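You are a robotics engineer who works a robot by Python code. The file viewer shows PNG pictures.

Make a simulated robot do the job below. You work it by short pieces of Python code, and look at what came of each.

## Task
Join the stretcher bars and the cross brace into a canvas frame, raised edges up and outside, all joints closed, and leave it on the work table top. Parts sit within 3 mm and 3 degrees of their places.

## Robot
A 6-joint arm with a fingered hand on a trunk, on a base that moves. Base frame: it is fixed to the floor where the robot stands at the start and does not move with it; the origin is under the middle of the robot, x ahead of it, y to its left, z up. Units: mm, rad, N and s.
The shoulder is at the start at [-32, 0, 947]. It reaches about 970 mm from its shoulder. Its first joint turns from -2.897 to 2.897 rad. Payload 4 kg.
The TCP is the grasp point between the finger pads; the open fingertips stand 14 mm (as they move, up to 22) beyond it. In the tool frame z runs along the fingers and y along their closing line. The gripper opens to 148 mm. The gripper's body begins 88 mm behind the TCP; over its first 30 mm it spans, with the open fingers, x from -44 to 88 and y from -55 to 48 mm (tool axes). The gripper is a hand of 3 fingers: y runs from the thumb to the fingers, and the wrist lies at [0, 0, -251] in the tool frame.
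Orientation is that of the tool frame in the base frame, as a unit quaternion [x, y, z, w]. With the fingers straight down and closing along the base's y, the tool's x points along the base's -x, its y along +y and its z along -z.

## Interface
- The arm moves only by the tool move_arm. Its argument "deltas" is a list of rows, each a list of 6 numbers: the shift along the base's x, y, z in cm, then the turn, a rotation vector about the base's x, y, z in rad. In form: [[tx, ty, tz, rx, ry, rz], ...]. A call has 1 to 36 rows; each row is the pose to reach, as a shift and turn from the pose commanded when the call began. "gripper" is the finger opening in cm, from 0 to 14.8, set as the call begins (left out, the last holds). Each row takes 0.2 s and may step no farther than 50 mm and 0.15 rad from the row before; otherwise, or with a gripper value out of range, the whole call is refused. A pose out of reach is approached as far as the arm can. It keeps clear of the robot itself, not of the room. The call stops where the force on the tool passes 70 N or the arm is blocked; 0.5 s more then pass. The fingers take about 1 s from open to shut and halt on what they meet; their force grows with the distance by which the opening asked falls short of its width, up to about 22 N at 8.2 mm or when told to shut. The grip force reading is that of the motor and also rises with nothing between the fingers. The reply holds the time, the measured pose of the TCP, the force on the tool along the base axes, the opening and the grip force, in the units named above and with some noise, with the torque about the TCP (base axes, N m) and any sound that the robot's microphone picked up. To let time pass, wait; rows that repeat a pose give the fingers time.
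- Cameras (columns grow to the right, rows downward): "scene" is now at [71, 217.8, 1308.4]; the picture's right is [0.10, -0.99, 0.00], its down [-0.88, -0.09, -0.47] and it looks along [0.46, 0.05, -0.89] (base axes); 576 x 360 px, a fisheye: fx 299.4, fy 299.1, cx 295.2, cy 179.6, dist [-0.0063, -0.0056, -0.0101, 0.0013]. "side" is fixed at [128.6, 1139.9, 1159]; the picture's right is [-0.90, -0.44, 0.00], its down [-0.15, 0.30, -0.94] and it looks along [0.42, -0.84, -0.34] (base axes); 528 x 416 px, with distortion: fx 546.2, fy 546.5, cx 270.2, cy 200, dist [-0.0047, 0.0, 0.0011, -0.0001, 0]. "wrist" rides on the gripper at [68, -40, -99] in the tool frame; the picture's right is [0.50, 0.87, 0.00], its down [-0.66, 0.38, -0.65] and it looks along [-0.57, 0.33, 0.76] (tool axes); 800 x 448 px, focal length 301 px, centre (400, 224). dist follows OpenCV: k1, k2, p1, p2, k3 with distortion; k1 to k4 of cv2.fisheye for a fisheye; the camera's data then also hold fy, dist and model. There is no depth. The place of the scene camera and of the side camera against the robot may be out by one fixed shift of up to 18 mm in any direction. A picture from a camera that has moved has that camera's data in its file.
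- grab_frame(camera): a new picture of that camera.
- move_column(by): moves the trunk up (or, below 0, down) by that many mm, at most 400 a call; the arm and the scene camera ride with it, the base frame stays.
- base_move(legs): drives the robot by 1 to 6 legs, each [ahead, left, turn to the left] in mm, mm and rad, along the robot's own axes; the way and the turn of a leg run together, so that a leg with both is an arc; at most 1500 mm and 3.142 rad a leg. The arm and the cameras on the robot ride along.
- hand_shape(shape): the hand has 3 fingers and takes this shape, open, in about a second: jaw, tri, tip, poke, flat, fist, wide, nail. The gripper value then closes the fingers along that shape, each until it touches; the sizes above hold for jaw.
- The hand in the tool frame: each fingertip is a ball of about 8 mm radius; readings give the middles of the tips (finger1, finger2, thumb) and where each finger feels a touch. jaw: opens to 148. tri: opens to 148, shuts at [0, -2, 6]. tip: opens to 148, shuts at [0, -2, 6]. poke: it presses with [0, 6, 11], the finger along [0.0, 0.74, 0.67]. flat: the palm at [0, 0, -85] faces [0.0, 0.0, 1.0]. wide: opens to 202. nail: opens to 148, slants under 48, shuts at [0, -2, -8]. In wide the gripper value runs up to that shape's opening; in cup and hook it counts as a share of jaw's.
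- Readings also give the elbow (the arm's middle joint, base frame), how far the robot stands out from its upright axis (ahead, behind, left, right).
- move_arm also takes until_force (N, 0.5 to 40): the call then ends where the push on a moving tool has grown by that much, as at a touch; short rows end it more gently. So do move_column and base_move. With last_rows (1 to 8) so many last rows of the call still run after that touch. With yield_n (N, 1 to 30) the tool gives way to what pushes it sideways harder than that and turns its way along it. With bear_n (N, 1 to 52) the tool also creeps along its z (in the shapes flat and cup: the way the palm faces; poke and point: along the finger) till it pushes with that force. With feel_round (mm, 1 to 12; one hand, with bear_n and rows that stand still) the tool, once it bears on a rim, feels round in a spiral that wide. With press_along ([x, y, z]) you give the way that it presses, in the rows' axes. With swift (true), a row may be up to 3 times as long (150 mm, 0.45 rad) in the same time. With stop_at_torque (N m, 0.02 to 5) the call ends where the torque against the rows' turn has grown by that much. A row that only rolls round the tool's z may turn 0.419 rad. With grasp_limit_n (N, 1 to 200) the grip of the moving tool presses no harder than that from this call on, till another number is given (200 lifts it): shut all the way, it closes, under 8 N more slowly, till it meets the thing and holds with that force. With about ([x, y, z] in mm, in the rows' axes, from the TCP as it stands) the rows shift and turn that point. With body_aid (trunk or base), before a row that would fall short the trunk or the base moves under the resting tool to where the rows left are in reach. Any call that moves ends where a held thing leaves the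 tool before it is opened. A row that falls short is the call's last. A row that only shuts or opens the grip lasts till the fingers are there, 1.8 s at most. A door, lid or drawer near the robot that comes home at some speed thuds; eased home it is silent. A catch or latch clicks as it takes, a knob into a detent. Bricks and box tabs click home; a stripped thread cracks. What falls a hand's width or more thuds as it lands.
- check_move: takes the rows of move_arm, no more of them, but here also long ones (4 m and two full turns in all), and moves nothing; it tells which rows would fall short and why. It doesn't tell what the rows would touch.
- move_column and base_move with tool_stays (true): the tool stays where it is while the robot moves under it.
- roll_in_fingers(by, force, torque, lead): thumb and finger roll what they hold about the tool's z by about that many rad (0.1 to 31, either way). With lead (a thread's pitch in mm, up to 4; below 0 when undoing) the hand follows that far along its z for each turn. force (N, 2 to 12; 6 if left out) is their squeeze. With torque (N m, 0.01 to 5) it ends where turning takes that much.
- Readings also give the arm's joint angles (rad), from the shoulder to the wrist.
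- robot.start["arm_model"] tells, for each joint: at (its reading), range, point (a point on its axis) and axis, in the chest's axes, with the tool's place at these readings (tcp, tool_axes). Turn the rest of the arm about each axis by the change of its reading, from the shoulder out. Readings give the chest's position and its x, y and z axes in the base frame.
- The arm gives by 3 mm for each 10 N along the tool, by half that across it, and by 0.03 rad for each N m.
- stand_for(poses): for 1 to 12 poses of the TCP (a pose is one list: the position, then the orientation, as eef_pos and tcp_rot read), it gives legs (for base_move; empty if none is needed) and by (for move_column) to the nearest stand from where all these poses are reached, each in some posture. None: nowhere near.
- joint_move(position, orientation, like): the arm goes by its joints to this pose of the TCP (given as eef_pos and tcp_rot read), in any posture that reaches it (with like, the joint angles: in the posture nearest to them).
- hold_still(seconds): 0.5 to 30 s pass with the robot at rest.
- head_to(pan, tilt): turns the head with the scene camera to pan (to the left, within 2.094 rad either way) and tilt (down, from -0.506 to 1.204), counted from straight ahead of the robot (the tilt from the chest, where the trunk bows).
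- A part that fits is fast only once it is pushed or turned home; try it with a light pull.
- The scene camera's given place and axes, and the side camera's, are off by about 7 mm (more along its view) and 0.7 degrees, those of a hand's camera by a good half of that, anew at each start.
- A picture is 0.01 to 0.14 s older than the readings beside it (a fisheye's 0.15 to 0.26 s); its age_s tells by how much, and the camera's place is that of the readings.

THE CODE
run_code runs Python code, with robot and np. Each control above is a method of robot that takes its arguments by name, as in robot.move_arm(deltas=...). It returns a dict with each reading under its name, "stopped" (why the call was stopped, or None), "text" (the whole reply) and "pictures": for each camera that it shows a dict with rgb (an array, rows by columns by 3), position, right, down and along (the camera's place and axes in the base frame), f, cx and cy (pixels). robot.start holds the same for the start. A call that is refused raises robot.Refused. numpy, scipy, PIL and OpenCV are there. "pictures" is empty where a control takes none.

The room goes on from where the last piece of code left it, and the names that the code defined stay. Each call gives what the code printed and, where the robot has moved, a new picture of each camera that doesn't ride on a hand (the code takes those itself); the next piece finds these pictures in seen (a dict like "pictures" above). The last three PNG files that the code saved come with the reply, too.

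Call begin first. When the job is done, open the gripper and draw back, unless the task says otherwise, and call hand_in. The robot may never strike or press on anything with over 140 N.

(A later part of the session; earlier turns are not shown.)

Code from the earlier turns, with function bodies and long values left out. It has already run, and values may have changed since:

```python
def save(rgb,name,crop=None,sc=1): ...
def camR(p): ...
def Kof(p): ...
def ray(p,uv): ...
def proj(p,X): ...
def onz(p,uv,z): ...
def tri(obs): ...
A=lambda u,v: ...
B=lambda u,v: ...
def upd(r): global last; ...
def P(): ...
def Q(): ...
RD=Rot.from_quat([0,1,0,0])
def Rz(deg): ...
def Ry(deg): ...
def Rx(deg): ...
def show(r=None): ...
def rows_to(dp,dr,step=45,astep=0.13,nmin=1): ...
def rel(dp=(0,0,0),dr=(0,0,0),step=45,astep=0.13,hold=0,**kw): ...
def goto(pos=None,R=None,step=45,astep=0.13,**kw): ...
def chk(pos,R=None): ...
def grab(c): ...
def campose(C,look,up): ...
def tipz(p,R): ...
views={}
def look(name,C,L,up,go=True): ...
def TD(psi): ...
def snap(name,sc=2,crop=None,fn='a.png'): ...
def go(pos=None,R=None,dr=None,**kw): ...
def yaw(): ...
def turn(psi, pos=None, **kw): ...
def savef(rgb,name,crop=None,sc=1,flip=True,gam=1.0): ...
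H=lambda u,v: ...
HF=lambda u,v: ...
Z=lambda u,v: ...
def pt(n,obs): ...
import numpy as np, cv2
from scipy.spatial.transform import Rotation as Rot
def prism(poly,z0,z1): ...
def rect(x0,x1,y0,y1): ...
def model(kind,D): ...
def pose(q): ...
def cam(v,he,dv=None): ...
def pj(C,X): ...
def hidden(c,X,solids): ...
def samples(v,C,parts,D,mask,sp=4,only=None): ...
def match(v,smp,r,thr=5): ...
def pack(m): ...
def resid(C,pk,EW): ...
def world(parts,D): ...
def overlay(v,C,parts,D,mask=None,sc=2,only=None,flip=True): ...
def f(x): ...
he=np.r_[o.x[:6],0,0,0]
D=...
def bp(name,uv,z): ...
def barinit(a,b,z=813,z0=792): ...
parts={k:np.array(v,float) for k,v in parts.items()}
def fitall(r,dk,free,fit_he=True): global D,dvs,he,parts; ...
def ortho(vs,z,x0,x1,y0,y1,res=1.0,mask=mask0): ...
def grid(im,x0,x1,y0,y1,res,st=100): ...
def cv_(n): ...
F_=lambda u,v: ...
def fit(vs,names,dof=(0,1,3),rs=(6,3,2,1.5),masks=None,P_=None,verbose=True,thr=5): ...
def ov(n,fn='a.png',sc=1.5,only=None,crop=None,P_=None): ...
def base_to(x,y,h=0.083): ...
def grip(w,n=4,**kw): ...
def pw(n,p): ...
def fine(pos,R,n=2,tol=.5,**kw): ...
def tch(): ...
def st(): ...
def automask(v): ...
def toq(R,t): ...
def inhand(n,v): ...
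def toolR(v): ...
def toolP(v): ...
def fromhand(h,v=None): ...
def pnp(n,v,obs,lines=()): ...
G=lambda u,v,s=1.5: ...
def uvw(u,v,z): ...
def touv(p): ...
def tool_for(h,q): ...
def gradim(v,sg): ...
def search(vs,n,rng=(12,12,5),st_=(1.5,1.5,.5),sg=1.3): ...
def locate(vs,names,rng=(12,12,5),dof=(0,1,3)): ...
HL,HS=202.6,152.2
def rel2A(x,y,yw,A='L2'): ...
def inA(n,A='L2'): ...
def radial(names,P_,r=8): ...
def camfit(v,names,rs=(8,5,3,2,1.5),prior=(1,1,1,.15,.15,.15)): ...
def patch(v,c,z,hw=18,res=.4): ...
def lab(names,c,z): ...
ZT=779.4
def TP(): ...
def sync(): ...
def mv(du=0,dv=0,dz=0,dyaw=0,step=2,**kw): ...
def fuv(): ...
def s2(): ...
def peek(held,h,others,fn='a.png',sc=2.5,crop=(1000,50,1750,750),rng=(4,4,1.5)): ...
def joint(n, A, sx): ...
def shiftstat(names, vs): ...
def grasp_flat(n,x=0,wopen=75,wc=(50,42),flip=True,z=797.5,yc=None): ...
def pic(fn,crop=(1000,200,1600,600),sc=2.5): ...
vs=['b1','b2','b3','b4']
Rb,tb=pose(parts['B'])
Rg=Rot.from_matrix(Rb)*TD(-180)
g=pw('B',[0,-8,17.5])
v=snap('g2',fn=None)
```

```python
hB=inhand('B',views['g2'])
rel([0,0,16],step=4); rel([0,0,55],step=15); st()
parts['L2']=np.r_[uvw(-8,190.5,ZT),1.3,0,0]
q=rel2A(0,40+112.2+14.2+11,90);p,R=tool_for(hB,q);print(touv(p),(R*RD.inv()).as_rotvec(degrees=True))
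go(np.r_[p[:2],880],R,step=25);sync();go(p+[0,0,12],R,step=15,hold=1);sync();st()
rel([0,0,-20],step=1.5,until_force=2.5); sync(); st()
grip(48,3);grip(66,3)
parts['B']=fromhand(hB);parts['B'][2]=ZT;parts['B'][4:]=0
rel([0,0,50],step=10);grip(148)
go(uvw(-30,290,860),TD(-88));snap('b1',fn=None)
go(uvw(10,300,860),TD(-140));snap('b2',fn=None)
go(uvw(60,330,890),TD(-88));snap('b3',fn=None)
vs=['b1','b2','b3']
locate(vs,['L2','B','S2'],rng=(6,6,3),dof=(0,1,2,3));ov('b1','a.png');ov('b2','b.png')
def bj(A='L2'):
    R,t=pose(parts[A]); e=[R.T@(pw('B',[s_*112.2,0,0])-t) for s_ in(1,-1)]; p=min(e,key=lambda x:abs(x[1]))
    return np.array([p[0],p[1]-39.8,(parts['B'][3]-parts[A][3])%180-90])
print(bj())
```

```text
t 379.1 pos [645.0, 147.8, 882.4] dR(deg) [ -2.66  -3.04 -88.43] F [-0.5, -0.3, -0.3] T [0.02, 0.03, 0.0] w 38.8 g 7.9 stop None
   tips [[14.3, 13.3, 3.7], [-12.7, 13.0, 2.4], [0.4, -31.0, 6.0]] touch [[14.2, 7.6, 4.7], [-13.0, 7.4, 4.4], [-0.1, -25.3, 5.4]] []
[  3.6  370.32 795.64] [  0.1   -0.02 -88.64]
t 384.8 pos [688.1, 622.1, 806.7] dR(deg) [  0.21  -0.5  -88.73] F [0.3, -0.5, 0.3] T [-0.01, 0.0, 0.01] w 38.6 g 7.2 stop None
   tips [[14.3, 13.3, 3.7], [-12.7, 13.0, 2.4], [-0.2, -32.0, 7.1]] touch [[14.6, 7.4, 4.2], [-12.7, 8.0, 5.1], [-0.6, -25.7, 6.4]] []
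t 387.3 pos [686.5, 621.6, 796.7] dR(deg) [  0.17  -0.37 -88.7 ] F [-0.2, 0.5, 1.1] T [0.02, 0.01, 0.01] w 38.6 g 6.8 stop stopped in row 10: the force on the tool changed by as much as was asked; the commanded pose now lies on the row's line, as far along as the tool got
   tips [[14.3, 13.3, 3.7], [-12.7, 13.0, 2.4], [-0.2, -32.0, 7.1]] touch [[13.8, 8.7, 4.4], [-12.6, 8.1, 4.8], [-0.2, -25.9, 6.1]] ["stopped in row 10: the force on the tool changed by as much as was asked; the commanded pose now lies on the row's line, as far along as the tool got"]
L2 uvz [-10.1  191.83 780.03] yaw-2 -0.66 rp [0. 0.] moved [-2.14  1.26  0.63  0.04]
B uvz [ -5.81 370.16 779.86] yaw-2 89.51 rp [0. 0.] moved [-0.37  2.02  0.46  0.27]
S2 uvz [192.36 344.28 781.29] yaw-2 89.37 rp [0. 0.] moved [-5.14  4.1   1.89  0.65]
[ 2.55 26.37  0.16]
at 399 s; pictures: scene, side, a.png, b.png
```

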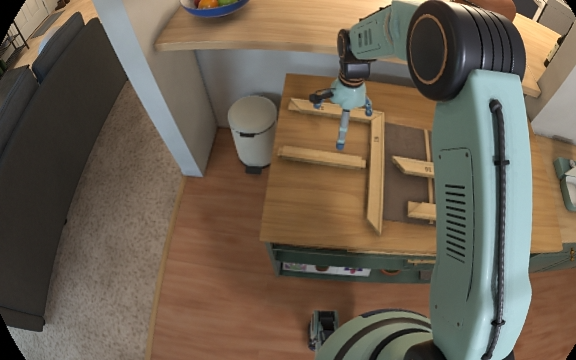

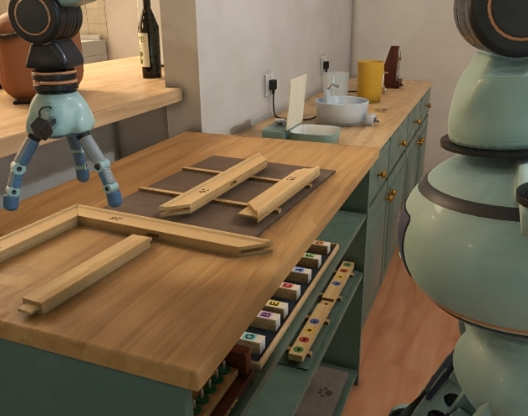

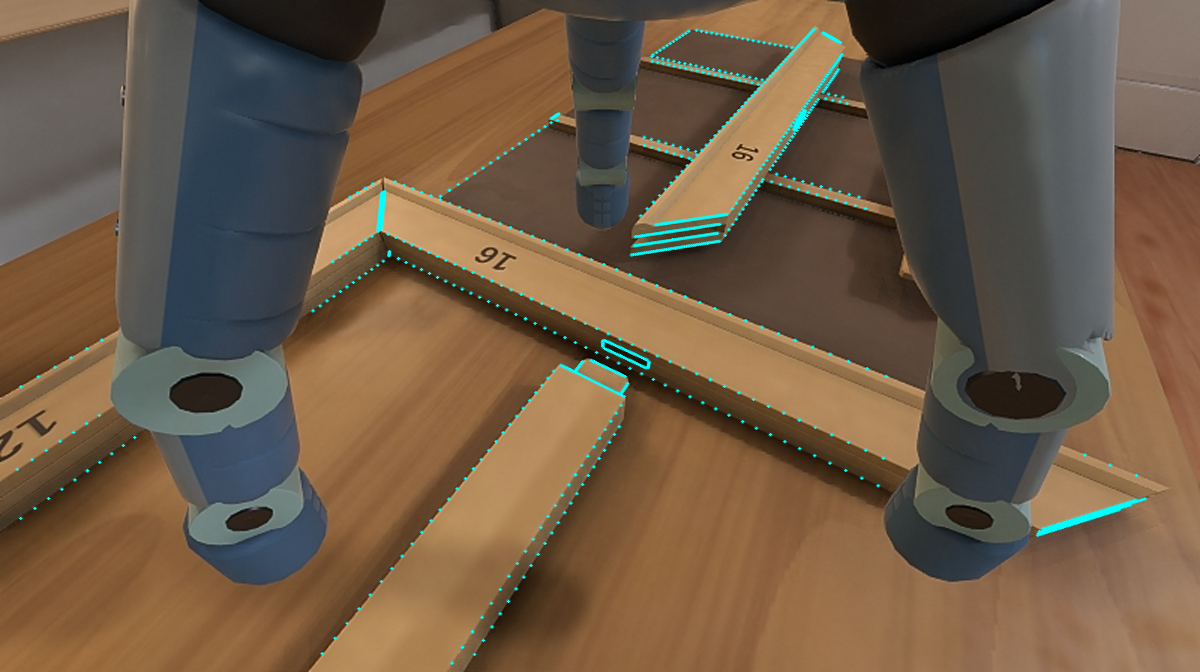

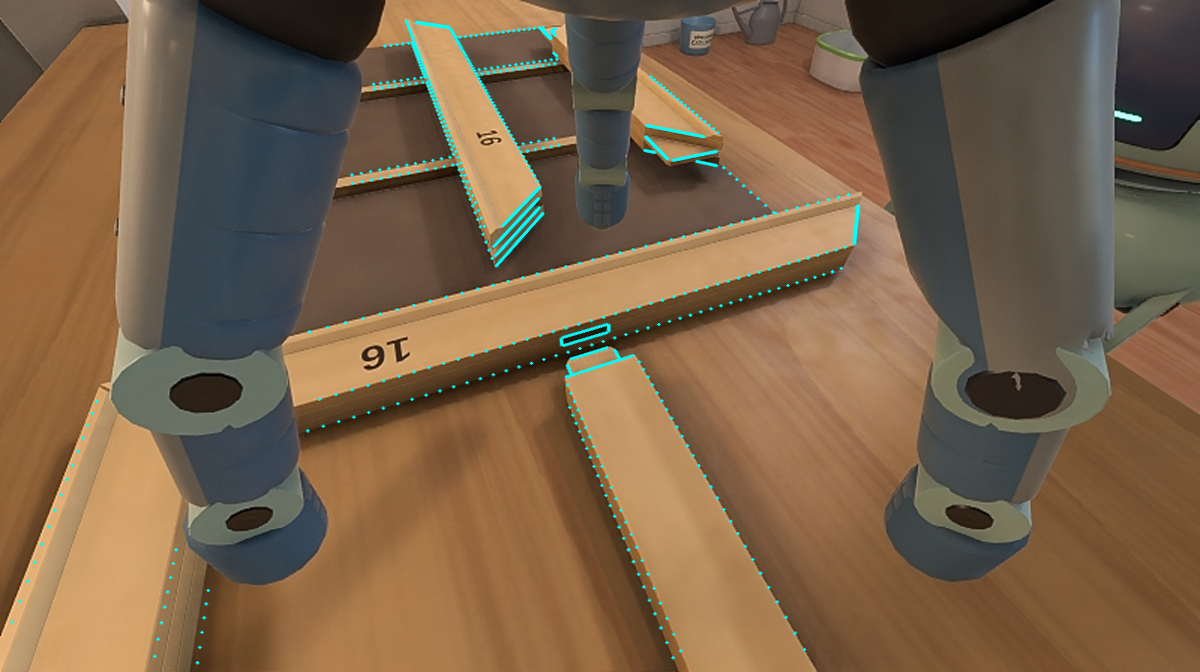

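```python
ZT=779.8
for n in('L2','B','S2'): parts[n][2]=ZT
grasp_flat('B',-50,wopen=66,wc=(46,40),yc=-8)
def peekB(fn,crop=(1100,250,1600,700),sc=2.5):
    v=snap('g',fn=None);v['mask']=automask(v)
    keep=parts['L2'].copy()
    if 'hB2' in globals() and hB2 is not None: q=fromhand(hB2,v);q[2]=ZT;q[4:]=0;parts['B']=q
    locate([v],['B','L2'],rng=(3,3,1))
    im=np.hstack([cv2.resize(np.ascontiguousarray(v['rgb'][::-1,::-1]),None,fx=sc*1.5,fy=sc*1.5,interpolation=cv2.INTER_CUBIC)[int(crop[1]*1.5):int(crop[3]*1.5),int(crop[0]*1.5):int(crop[2]*1.5)],overlay(v,cam(v,he),parts,D,v['mask'],sc*1.5,['B','L2'])[int(crop[1]*1.5):int(crop[3]*1.5),int(crop[0]*1.5):int(crop[2]*1.5)]])
    save(im,fn);print('brace joint',bj())
hB2=None;peekB('a.png');hB2=inhand('B',views['g']);j=bj()
mv(du=-j[0],dv=-(j[1]-17),dyaw=-j[2],step=1,hold=1);s2();peekB('b.png')
```

```text
grasp err [0.15 1.04 0.  ] None
t 408.6 pos [686.1, 572.1, 796.8] dR(deg) [ -0.25   0.13 -88.22] F [-0.7, 0.1, -0.4] T [0.01, 0.01, -0.02] w 44.6 g 12.1 stop None
   tips [[21.0, 13.0, 3.5], [-22.0, 13.3, 3.6], [0.0, -32.7, 5.6]] touch [[20.4, 7.6, 5.9], [-22.0, 7.6, 4.1], [-0.7, -26.4, 6.7]] []
B uvz [ -6.26 368.89 779.8 ] yaw-2 90.16 rp [0. 0.] moved [-0.4  -1.29  0.    0.66]
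L2 uvz [ -7.23 191.15 779.8 ] yaw-2 -0.53 rp [0. 0.] moved [ 2.89 -0.58  0.    0.13]
brace joint [ 0.68 25.75  0.69]
t 411.3 tcp uv [  2.18 311.81 797.8 ] F uvz [-0.1 -0.1  0.6] T [-0.03, 0.06, -0.01] g 9.1 ['stops so far: 1']
B uvz [ -6.47 360.89 779.8 ] yaw-2 89.08 rp [0. 0.] moved [-0.98  0.58  0.   -0.09]
L2 uvz [ -8.65 190.61 779.8 ] yaw-2 -0.56 rp [0. 0.] moved [-1.4  -0.59  0.   -0.03]
brace joint [-0.19 18.3  -0.36]
at 412 s; pictures: scene, side, a.png, b.png
```

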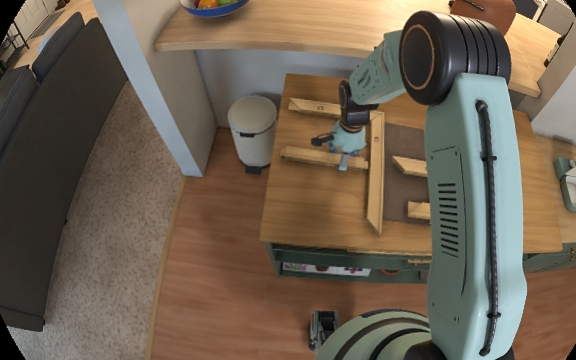

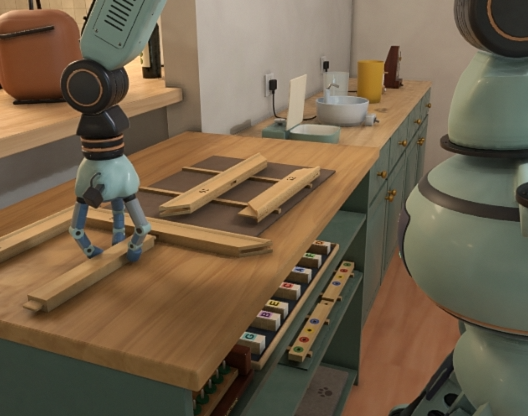

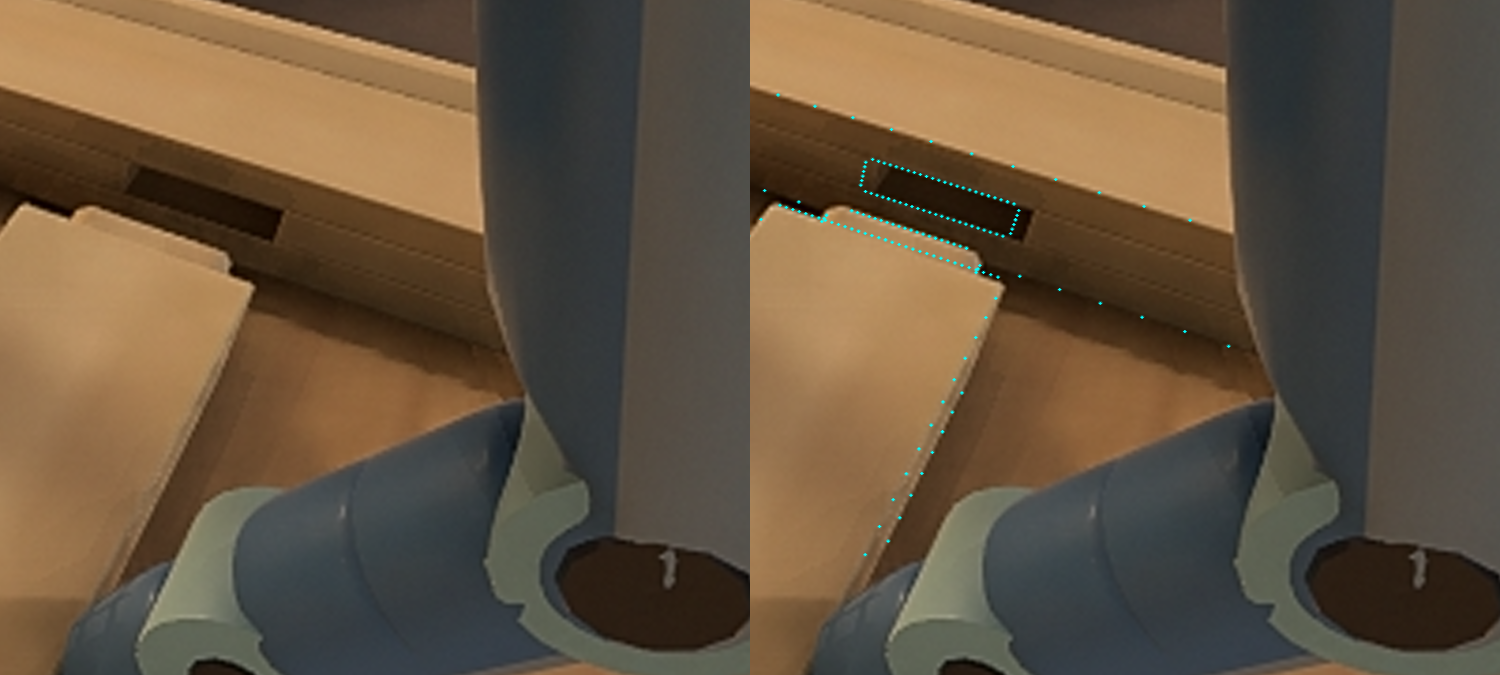

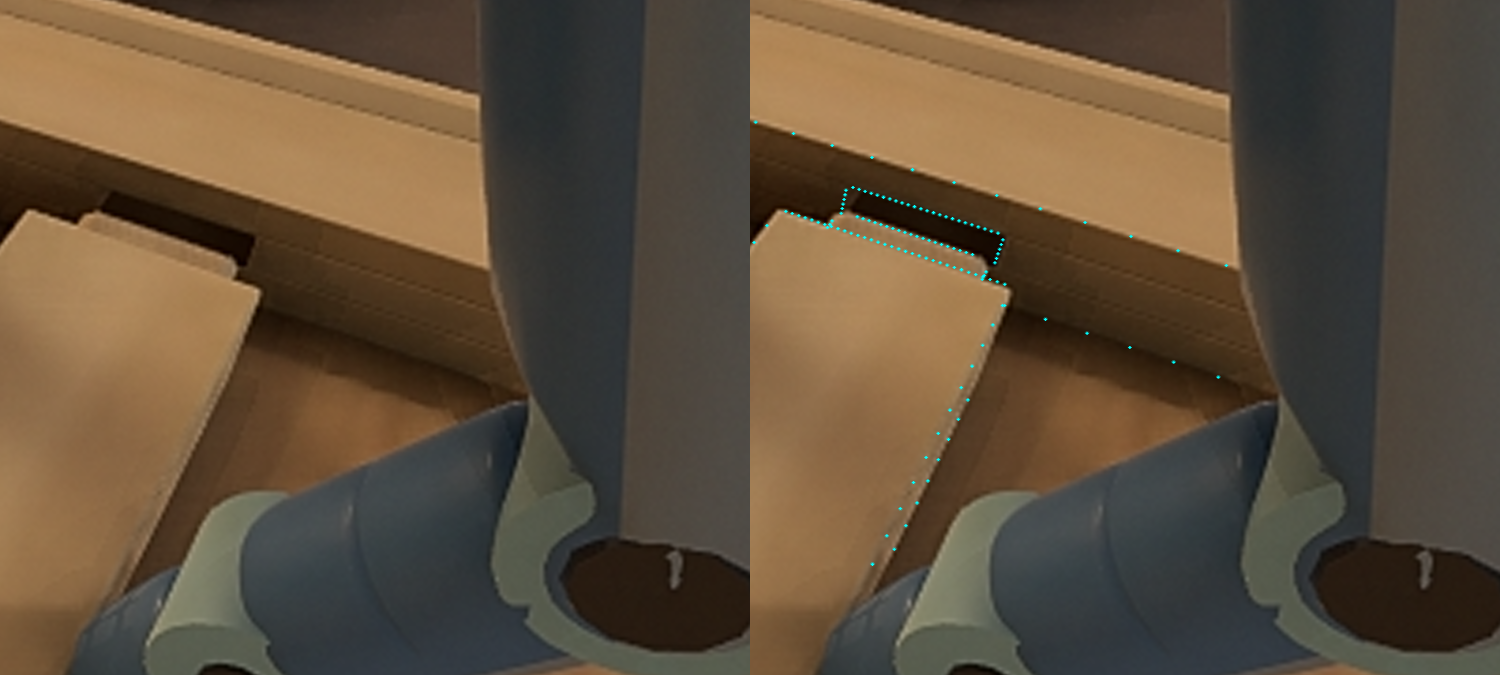

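```python
mv(du=-.7,dv=-8,step=.8,until_force=3,hold=1);s2();peekB('a.png')
```

```text
t 414.4 tcp uv [  0.44 304.97 798.6 ] F uvz [0.33 0.89 0.1 ] T [0.01, 0.01, 0.0] g 8.9 ['stops so far: 1']
B uvz [ -7.85 352.83 779.8 ] yaw-2 89.15 rp [0. 0.] moved [-1.2   0.64  0.    0.02]
L2 uvz [ -8.34 190.12 779.8 ] yaw-2 -0.56 rp [0. 0.] moved [ 0.32 -0.48  0.   -0.  ]
brace joint [-1.68 10.71 -0.29]
at 415 s; pictures: scene, side, a.png
```

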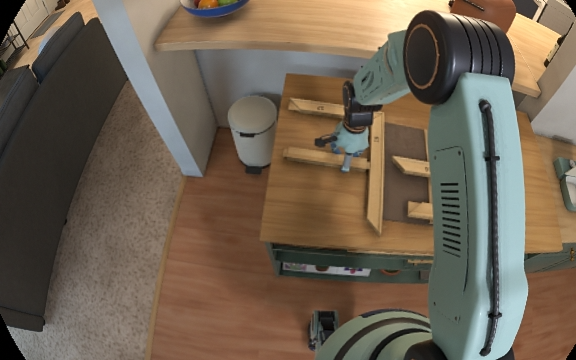

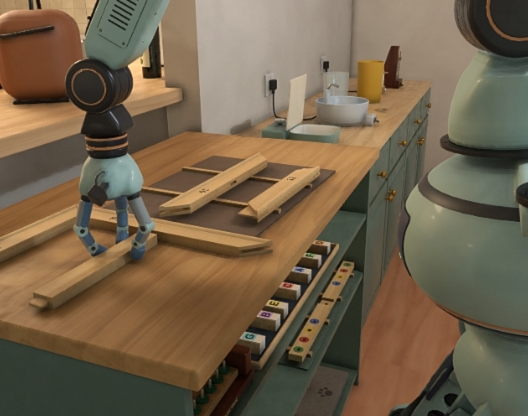

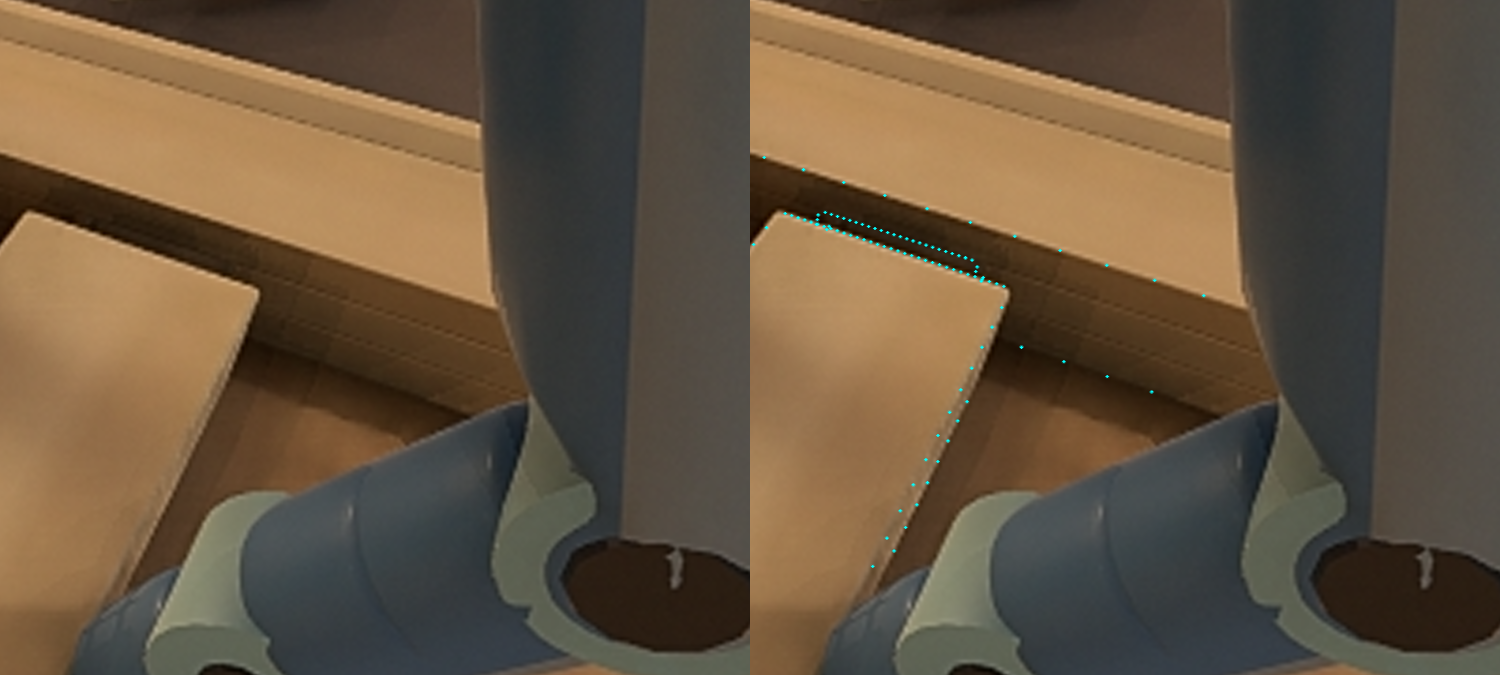

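```python
mv(du=.3,dv=-8,step=.8,hold=1);s2();peekB('a.png')
mv(dv=-4.5,step=.8,hold=2);s2();peekB('b.png')
```

```text
t 417.4 tcp uv [  0.87 297.05 798.  ] F uvz [-1.4   0.15  0.3 ] T [0.01, 0.01, 0.0] g 8.7 ['stops so far: 1']
B uvz [ -7.69 344.26 779.8 ] yaw-2 88.86 rp [0. 0.] moved [-1.28 -0.83  0.   -0.14]
L2 uvz [ -8.48 192.6  779.8 ] yaw-2 -0.75 rp [0. 0.] moved [-0.22  2.47  0.   -0.19]
brace joint [-1.97 -0.33 -0.39]
t 419.6 tcp uv [  1.4  292.13 797.2 ] F uvz [-1.26  4.05 -0.2 ] T [0.02, 0.02, -0.01] g 9.0 ['stops so far: 1']
B uvz [ -7.78 339.46 779.8 ] yaw-2 89.27 rp [0. 0.] moved [-1.45 -0.35  0.    0.2 ]
L2 uvz [ -5.63 189.55 779.8 ] yaw-2 -0.68 rp [0. 0.] moved [ 2.95 -2.94  0.    0.07]
brace joint [-4.02 -2.12 -0.05]
at 420 s; pictures: scene, side, a.png, b.png
```

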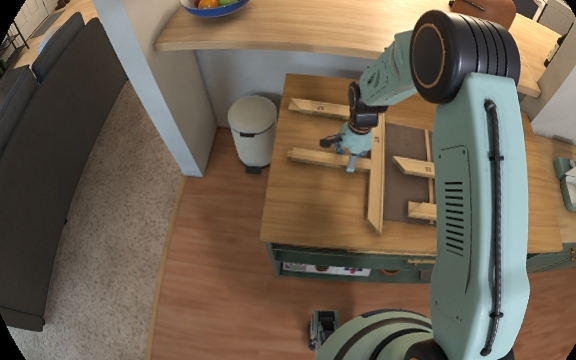

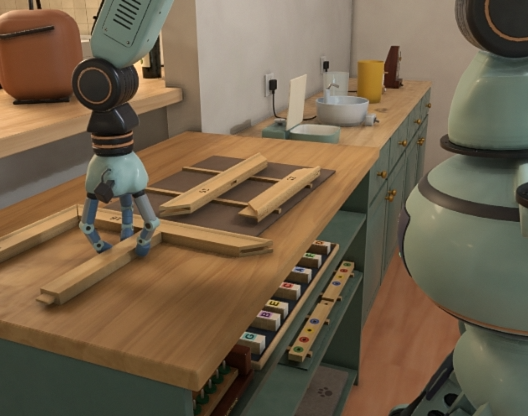

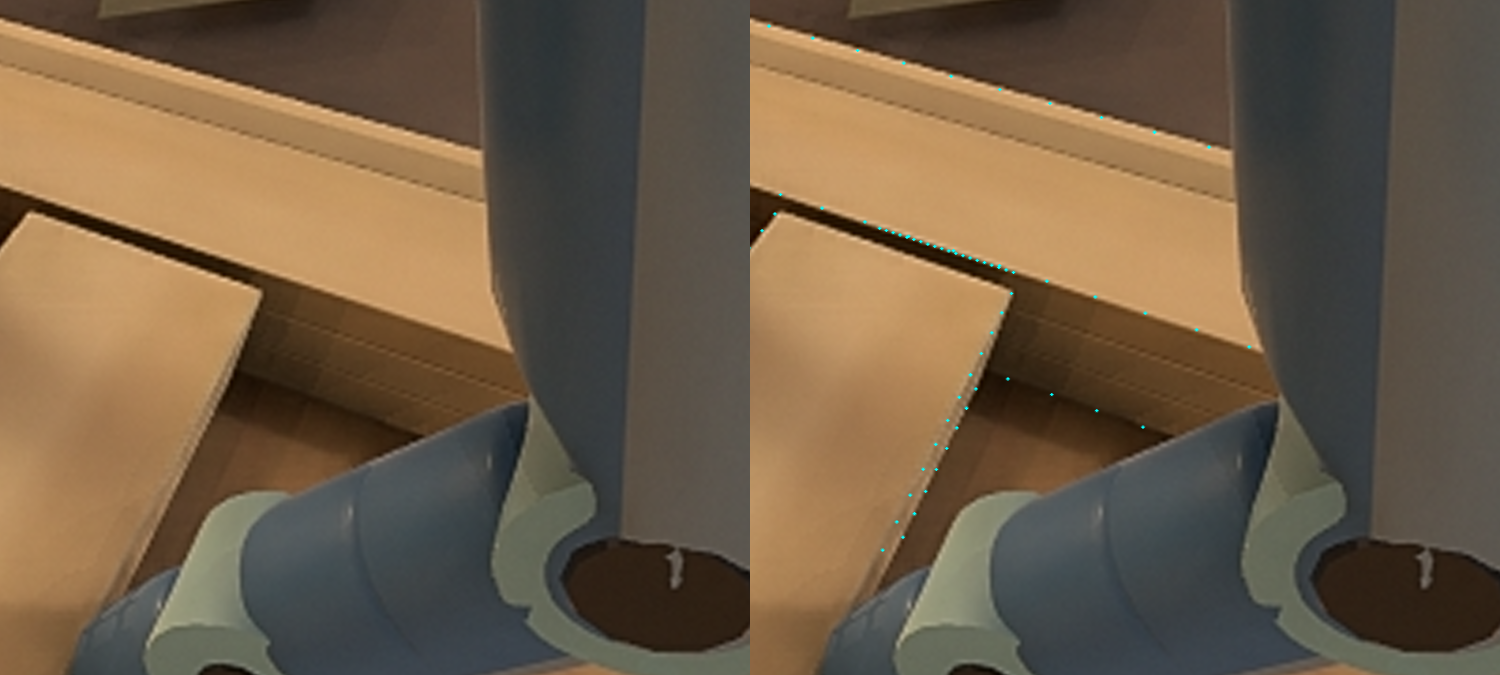

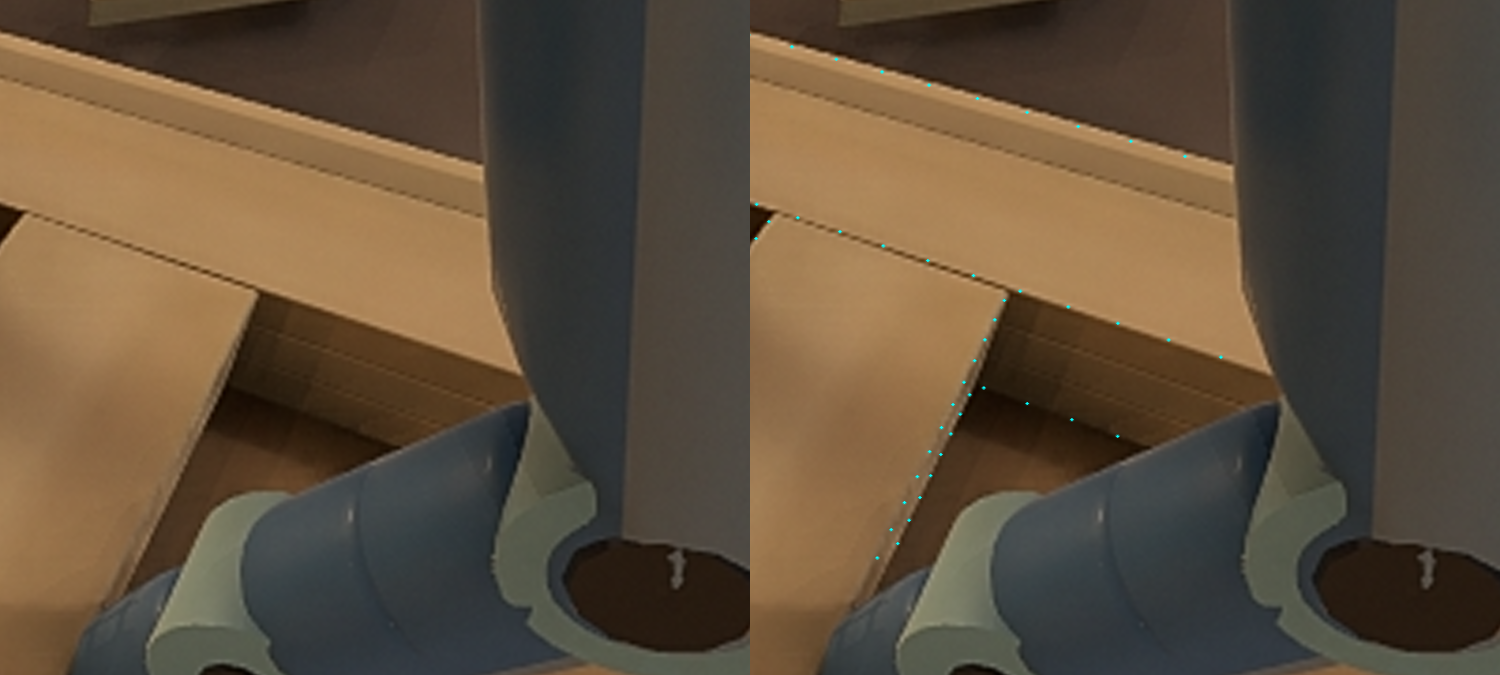

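```python
mv(dv=1,step=1);grip(50,3);grip(66,3);rel([0,0,55],step=10);grip(148)
parts['L2']=np.r_[uvw(-9,189.5,ZT),1.35,0,0];parts['B']=rel2A(0,152.1,90);parts['S2']=rel2A(HL,HS,90)
go(uvw(-40,330,890),TD(-60));snap('b1',fn=None)
go(uvw(-40,420,880),TD(20));snap('b2',fn=None)
go(uvw(80,400,890),TD(-10));snap('b3',fn=None)
vs=['b1','b2','b3']
locate(vs,['L2','B','S2'],rng=(3,3,2));print(bj(),joint('S2','L2',1));ov('b2','a.png')
go(uvw(0,100,890),TD(-88));snap('b4',fn=None)
go(uvw(-40,0,880),TD(-50));snap('b5',fn=None)
go(uvw(20,20,880),TD(10));snap('b6',fn=None)
shiftstat(['M','K1','K2','L1','S1'],['b4','b5','b6']);locate(['b4','b5','b6'],['L1'],rng=(4,4,1),dof=(0,1,2,3));ov('b5','b.png')
```

```text
L2 uvz [-12.57 190.7  779.8 ] yaw-2 -0.73 rp [0. 0.] moved [-3.61  1.07  0.   -0.08]
B uvz [ -9.36 341.48 779.8 ] yaw-2 89.23 rp [0. 0.] moved [-2.08 -0.18  0.   -0.12]
S2 uvz [195.15 343.12 779.8 ] yaw-2 89.24 rp [0. 0.] moved [-0.29  3.72  0.   -0.11]
[ 1.2  -1.19 -0.04] [ 3.08  2.86 -0.03]
mat [ -1.8  -34.64 785.4 ] 91.19332088082041
L1 uvz [ 17.96 -33.93 793.44] yaw-2 89.61 rp [0. 0.] moved [ 0.2  -1.35 -0.95  0.41]
at 441 s; pictures: scene, side, a.png, b.png
```

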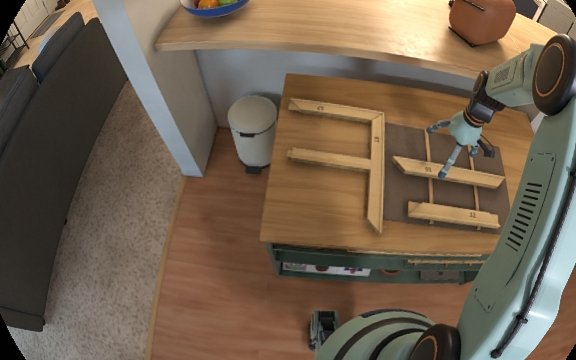

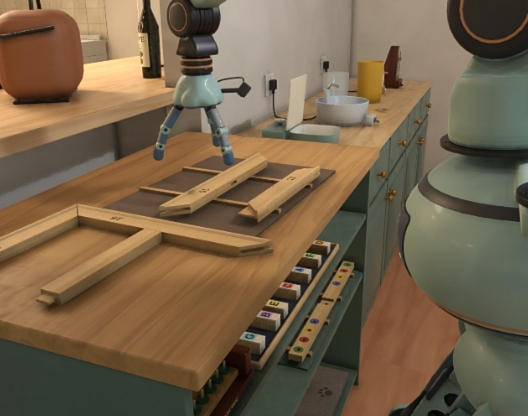

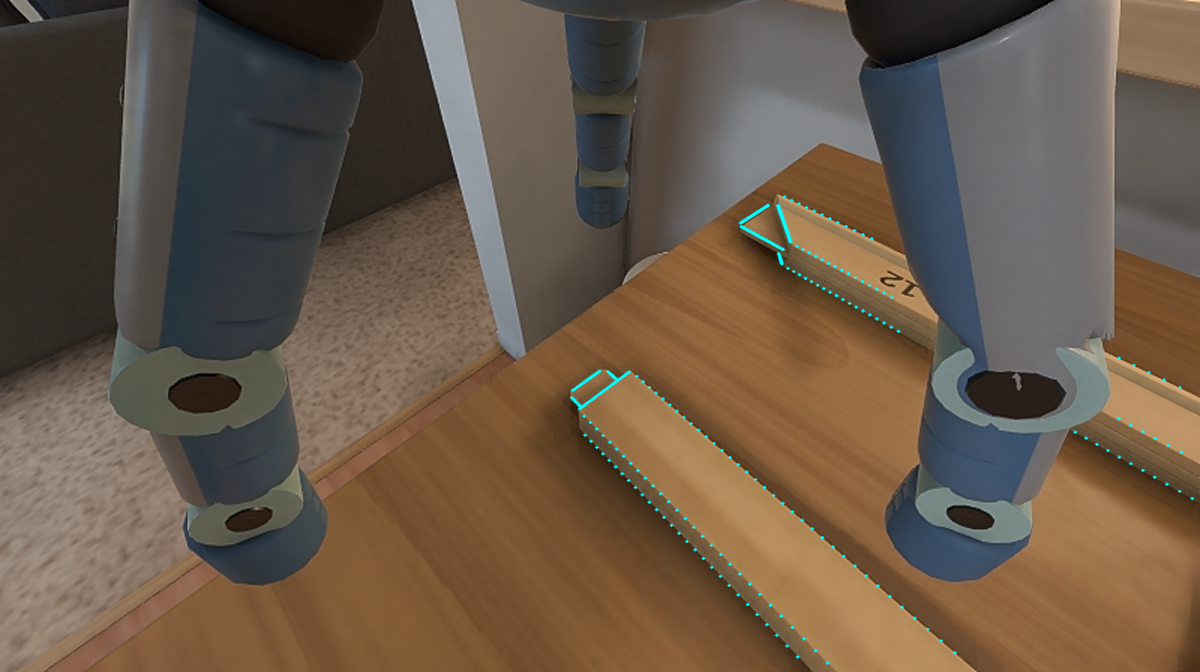

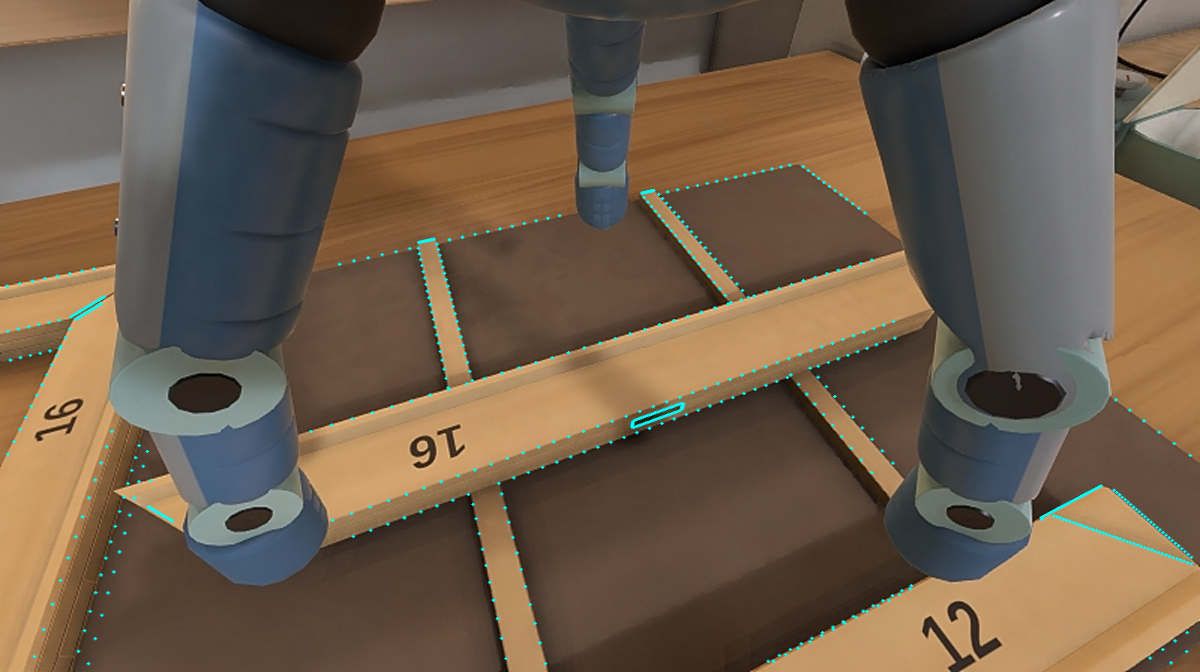

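```python
grasp_flat('L1',32,wopen=68,wc=(),z=810.5)
v=snap('g1',fn=None);sync();print(P())
if P()[2]>811.3: rel([0,0,810.3-P()[2]],step=1,until_force=2.5,hold=1);sync();print(P())
grip(50,3);grip(40,4);st()
v=snap('g2',fn=None);v['mask']=automask(v);fit([v],['L1'],rs=(5,3,1.5));hL=inhand('L1',v)
rel([0,0,16],step=3); rel([0,0,25],step=8)
v=snap('g3',fn=None);v['mask']=automask(v);parts['L1']=fromhand(hL,v);ov('g3',only=['L1']);st()
```

```text
grasp err [-0.27  0.4  -0.3 ] None
t 449.5 pos [703.9, 249.5, 810.2] dR(deg) [ -0.02  -0.19 -88.59] F [0.6, -0.5, -0.8] T [-0.02, 0.0, -0.02] w 67.9 g 0.1 stop None
   tips [[36.1, 20.9, 5.9], [-35.9, 21.0, 5.7], [0.1, -41.5, 6.4]] touch None []
[703.8 249.5 810.3]
t 453.0 pos [704.0, 249.4, 809.4] dR(deg) [  0.13  -0.13 -88.54] F [0.2, -0.6, 0.0] T [-0.01, 0.05, 0.04] w 44.8 g 15.2 stop None
   tips [[11.0, 15.3, 1.1], [-9.8, 14.8, 0.7], [-0.7, -34.3, 5.9]] touch [[11.6, 9.6, 3.5], [-9.9, 9.3, 1.7], [-0.1, -29.5, 6.5]] []
L1 [714.43 210.82 793.44  91.53   0.     0.  ] d [-0.9  -6.59  0.   -0.08  0.    0.  ] n 125
med res 0.418
t 456.9 pos [706.0, 249.9, 851.1] dR(deg) [  0.13  -0.13 -88.54] F [-0.3, 0.8, -0.1] T [0.04, 0.0, -0.03] w 44.2 g 11.6 stop None
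   tips [[11.8, 16.3, 0.3], [-11.8, 16.3, 2.2], [-0.7, -34.3, 5.9]] touch [[12.5, 10.1, 1.3], [-12.1, 10.2, 2.6], [0.5, -30.1, 5.3]] []
at 457 s; pictures: scene, side, a.png
```

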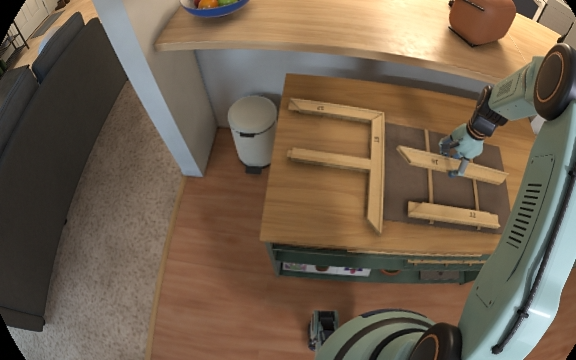

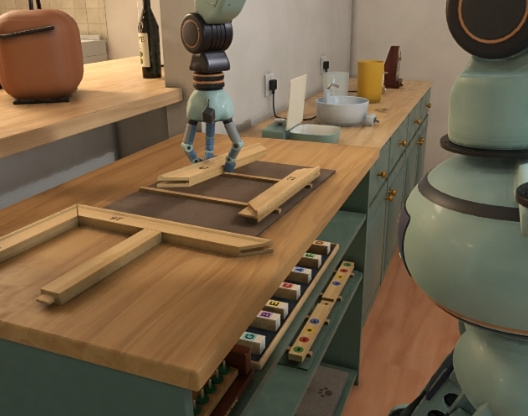

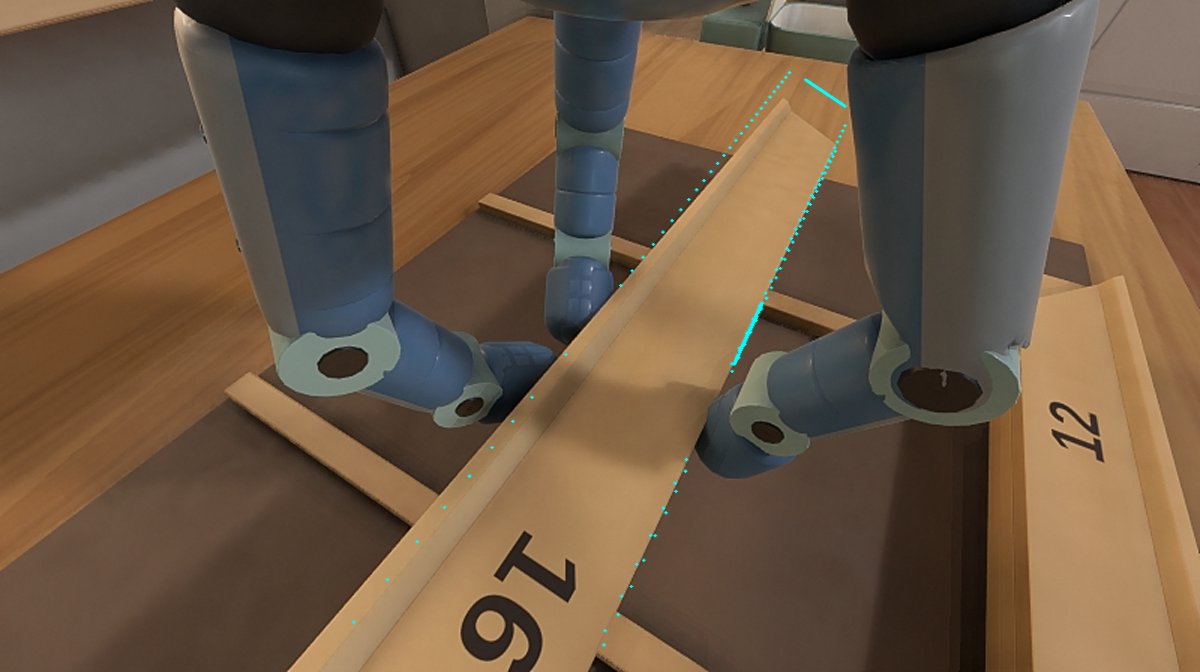

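```python
rel([-1,0,-30],step=3);st()
rel([0,0,-10],step=1.5,until_force=4);st()
grip(54,3);grip(70,3);rel([0,0,55],step=10);grip(148)
go(uvw(-40,0,880),TD(-50));snap('b5',fn=None)
go(uvw(0,100,890),TD(-88));snap('b4',fn=None)
parts['L1']=np.r_[uvw(18,-34,794),91.6,0,0]
locate(['b4','b5'],['L1'],rng=(8,8,3),dof=(0,1,2,3));ov('b5','b.png')
grasp_flat('L1',0,wopen=68,wc=(),z=810.3)
grip(50,3);grip(41,4);st()
v=snap('g2',fn=None);v['mask']=automask(v);hL=inhand('L1',v);ov('g2','c.png',1,only=['L1'])
rel([0,0,16],step=3); rel([0,0,25],step=8)
v=snap('g3',fn=None);v['mask']=automask(v);parts['L1']=fromhand(hL,v);ov('g3',only=['L1']);st()
```

```text
t 459.5 pos [704.4, 249.4, 820.2] dR(deg) [  0.13   0.   -88.54] F [0.9, 0.6, -0.9] T [0.02, 0.01, 0.04] w 44.5 g 13.5 stop None
   tips [[11.8, 16.3, 0.3], [-10.6, 15.4, 1.5], [-0.7, -34.3, 5.9]] touch [[12.5, 9.1, 2.1], [-11.4, 10.0, 1.7], [0.1, -29.9, 5.7]] []
t 461.3 pos [704.2, 250.5, 809.9] dR(deg) [  0.13  -0.13 -88.54] F [-1.1, 0.4, -0.8] T [0.0, 0.0, -0.01] w 44.4 g 12.3 stop None
   tips [[11.8, 16.3, 0.3], [-11.5, 15.2, 0.4], [-0.7, -34.3, 5.9]] touch [[12.0, 9.6, 1.8], [-10.9, 9.8, 2.7], [0.1, -29.9, 6.4]] []
L1 uvz [ 16.94 -31.41 797.8 ] yaw-2 89.46 rp [0. 0.] moved [-1.15  2.55  3.8  -0.14]
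grasp err [-0.01 -0.74  0.5 ] None
t 478.2 pos [704.0, 218.9, 810.8] dR(deg) [ -0.22  -0.28 -88.23] F [-0.3, 1.1, 0.0] T [0.03, -0.03, 0.02] w 67.3 g 0.1 stop None
   tips [[37.9, 20.6, 5.8], [-35.5, 20.4, 5.6], [-0.2, -41.8, 5.9]] touch None []
t 481.4 pos [704.2, 219.1, 810.7] dR(deg) [ -0.25  -0.25 -88.22] F [-0.1, 0.0, -0.5] T [-0.01, 0.01, 0.04] w 46.8 g 15.8 stop None
   tips [[18.9, 13.7, 4.2], [-20.7, 14.7, 4.5], [0.0, -36.2, 6.0]] touch [[18.6, 7.9, 3.8], [-21.2, 9.0, 4.3], [0.1, -30.2, 4.8]] []
t 485.3 pos [703.5, 220.8, 850.6] dR(deg) [ -0.25  -0.25 -88.22] F [0.0, 0.4, -1.1] T [0.0, -0.01, -0.05] w 47.5 g 16.3 stop None
   tips [[18.0, 12.4, 2.4], [-20.0, 12.2, 2.4], [0.0, -36.2, 6.0]] touch [[18.3, 8.1, 4.8], [-20.4, 8.5, 4.5], [-0.3, -32.0, 5.7]] []
at 485 s; pictures: scene, side, b.png, c.png, a.png
```

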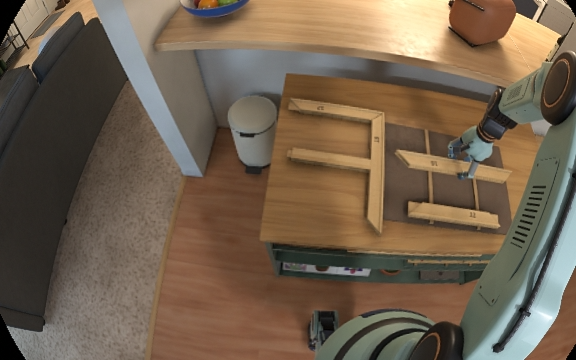

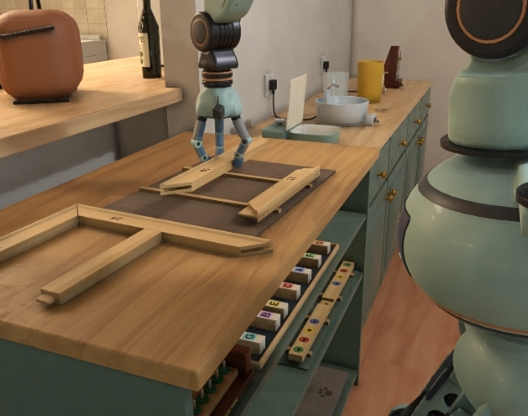

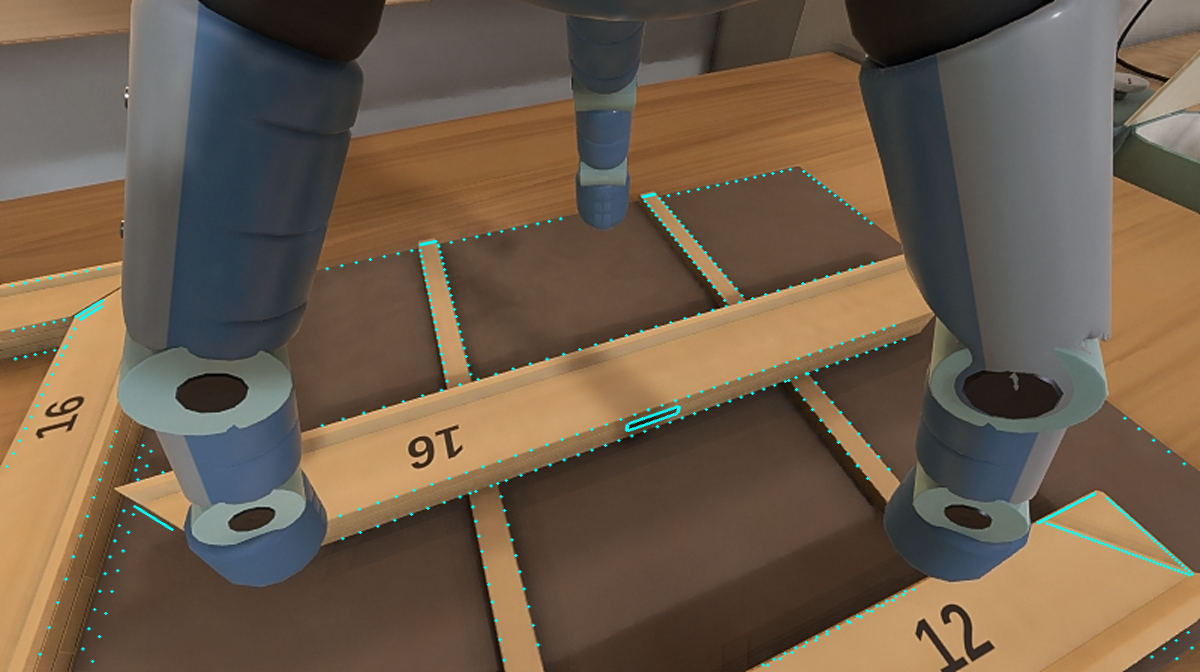

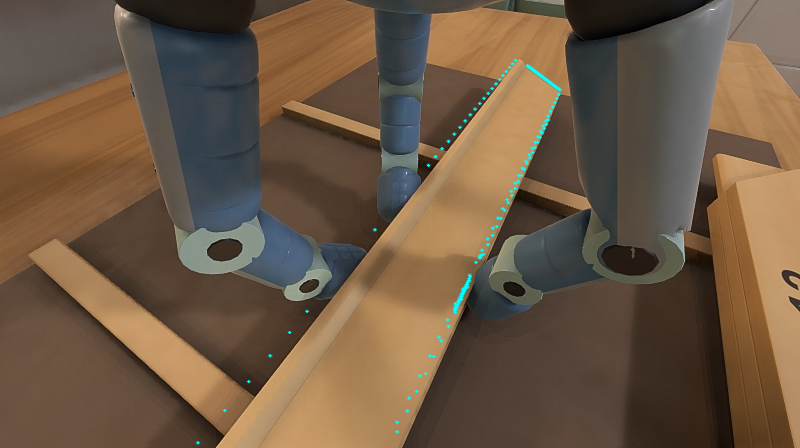

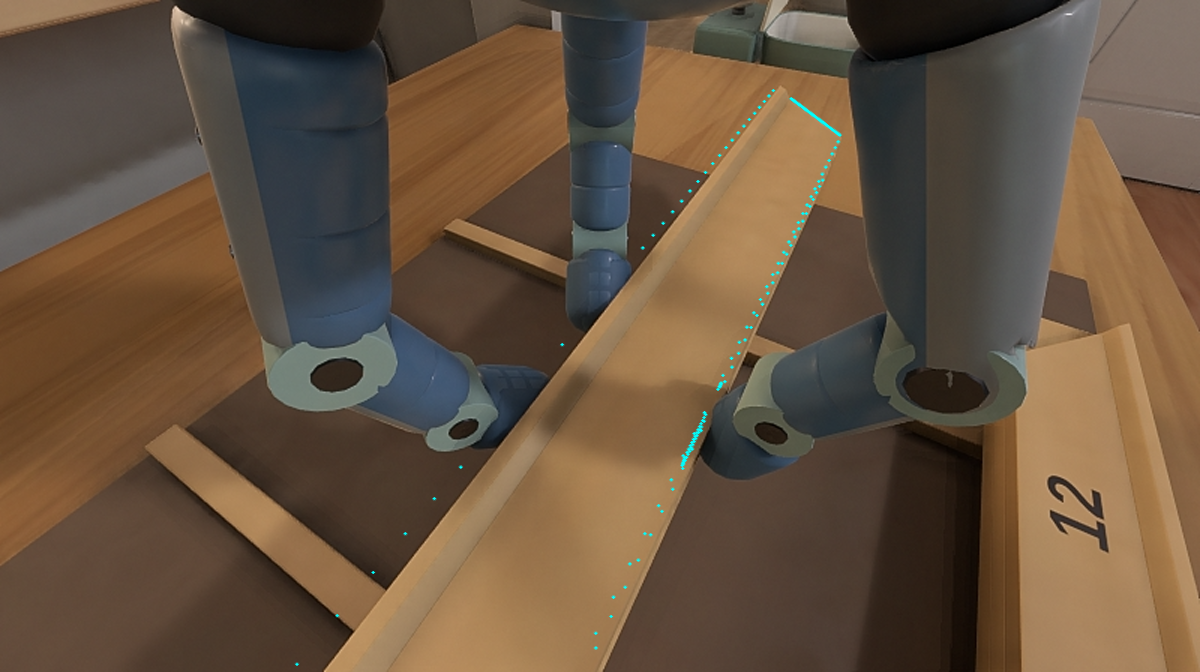

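```python
v=views['g2'];parts['L1']=np.r_[uvw(15,-32,794.3),91.6,0,0]
search([v],'L1',(3,3,1.5),(.5,.5,.25));fit([v],['L1'],rs=(2,1.5));hL=inhand('L1',v);print(hL[1])
v=views['g3'];parts['L1']=fromhand(hL,v);fit([v],['L1'],dof=(0,2,3,5),rs=(3,1.5));hL=inhand('L1',v);print(hL[1],Rot.from_matrix(hL[0]).as_euler('ZYX',degrees=True))
ov('g3','b.png',1,only=['L1'])
def relB(du,dv):
    p=pw('B',[112.2+39.8+dv,-du,0]);return np.r_[p[:2],ZT,parts['B'][3]+90,0,0]
q=relB(-45,20);p,R=tool_for(hL,q);print(touv(q),touv(p),(R*RD.inv()).as_rotvec(degrees=True))
rel([0,0,40],step=15)
go([680,450,890],TD(-88),step=25);go([650,620,890],TD(-40),step=20,astep=.07);go(np.r_[p[:2],880],R,step=20,astep=.07)
sync();go(p+[0,0,30],R,step=12,hold=1);sync();st()
v=snap('g4',fn=None);v['mask']=automask(v);parts['L1']=fromhand(hL,v);ov('g4',only=['L1','B','S2'])
```

```text
L1 [711.93 216.21 794.3   92.14   0.     0.  ] d [ 0.12 -0.03  0.    0.04  0.    0.  ] n 103
med res 0.16
[-2.73  7.78 16.37]
L1 [710.59 215.92 836.49  92.34   0.11  -0.33] d [-0.44  0.    1.96  0.1   0.   -0.26] n 105
med res 0.087
[-2.73  7.34 14.41] [  -0.48    0.59 -179.92]
[-52.04 514.07 779.8 ] [-55.07 506.77 794.17] [ 0.09 -0.59  0.75]
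t 495.7 pos [624.5, 754.6, 824.4] dR(deg) [ 0.14 -0.73  0.83] F [0.9, -0.4, -0.6] T [0.04, -0.01, -0.01] w 47.5 g 16.4 stop None
   tips [[18.0, 12.4, 2.4], [-20.0, 12.2, 2.4], [0.0, -36.2, 6.0]] touch [[18.7, 7.6, 4.1], [-20.1, 8.3, 4.9], [0.3, -31.6, 4.6]] []
at 496 s; pictures: scene, side, b.png, a.png
```

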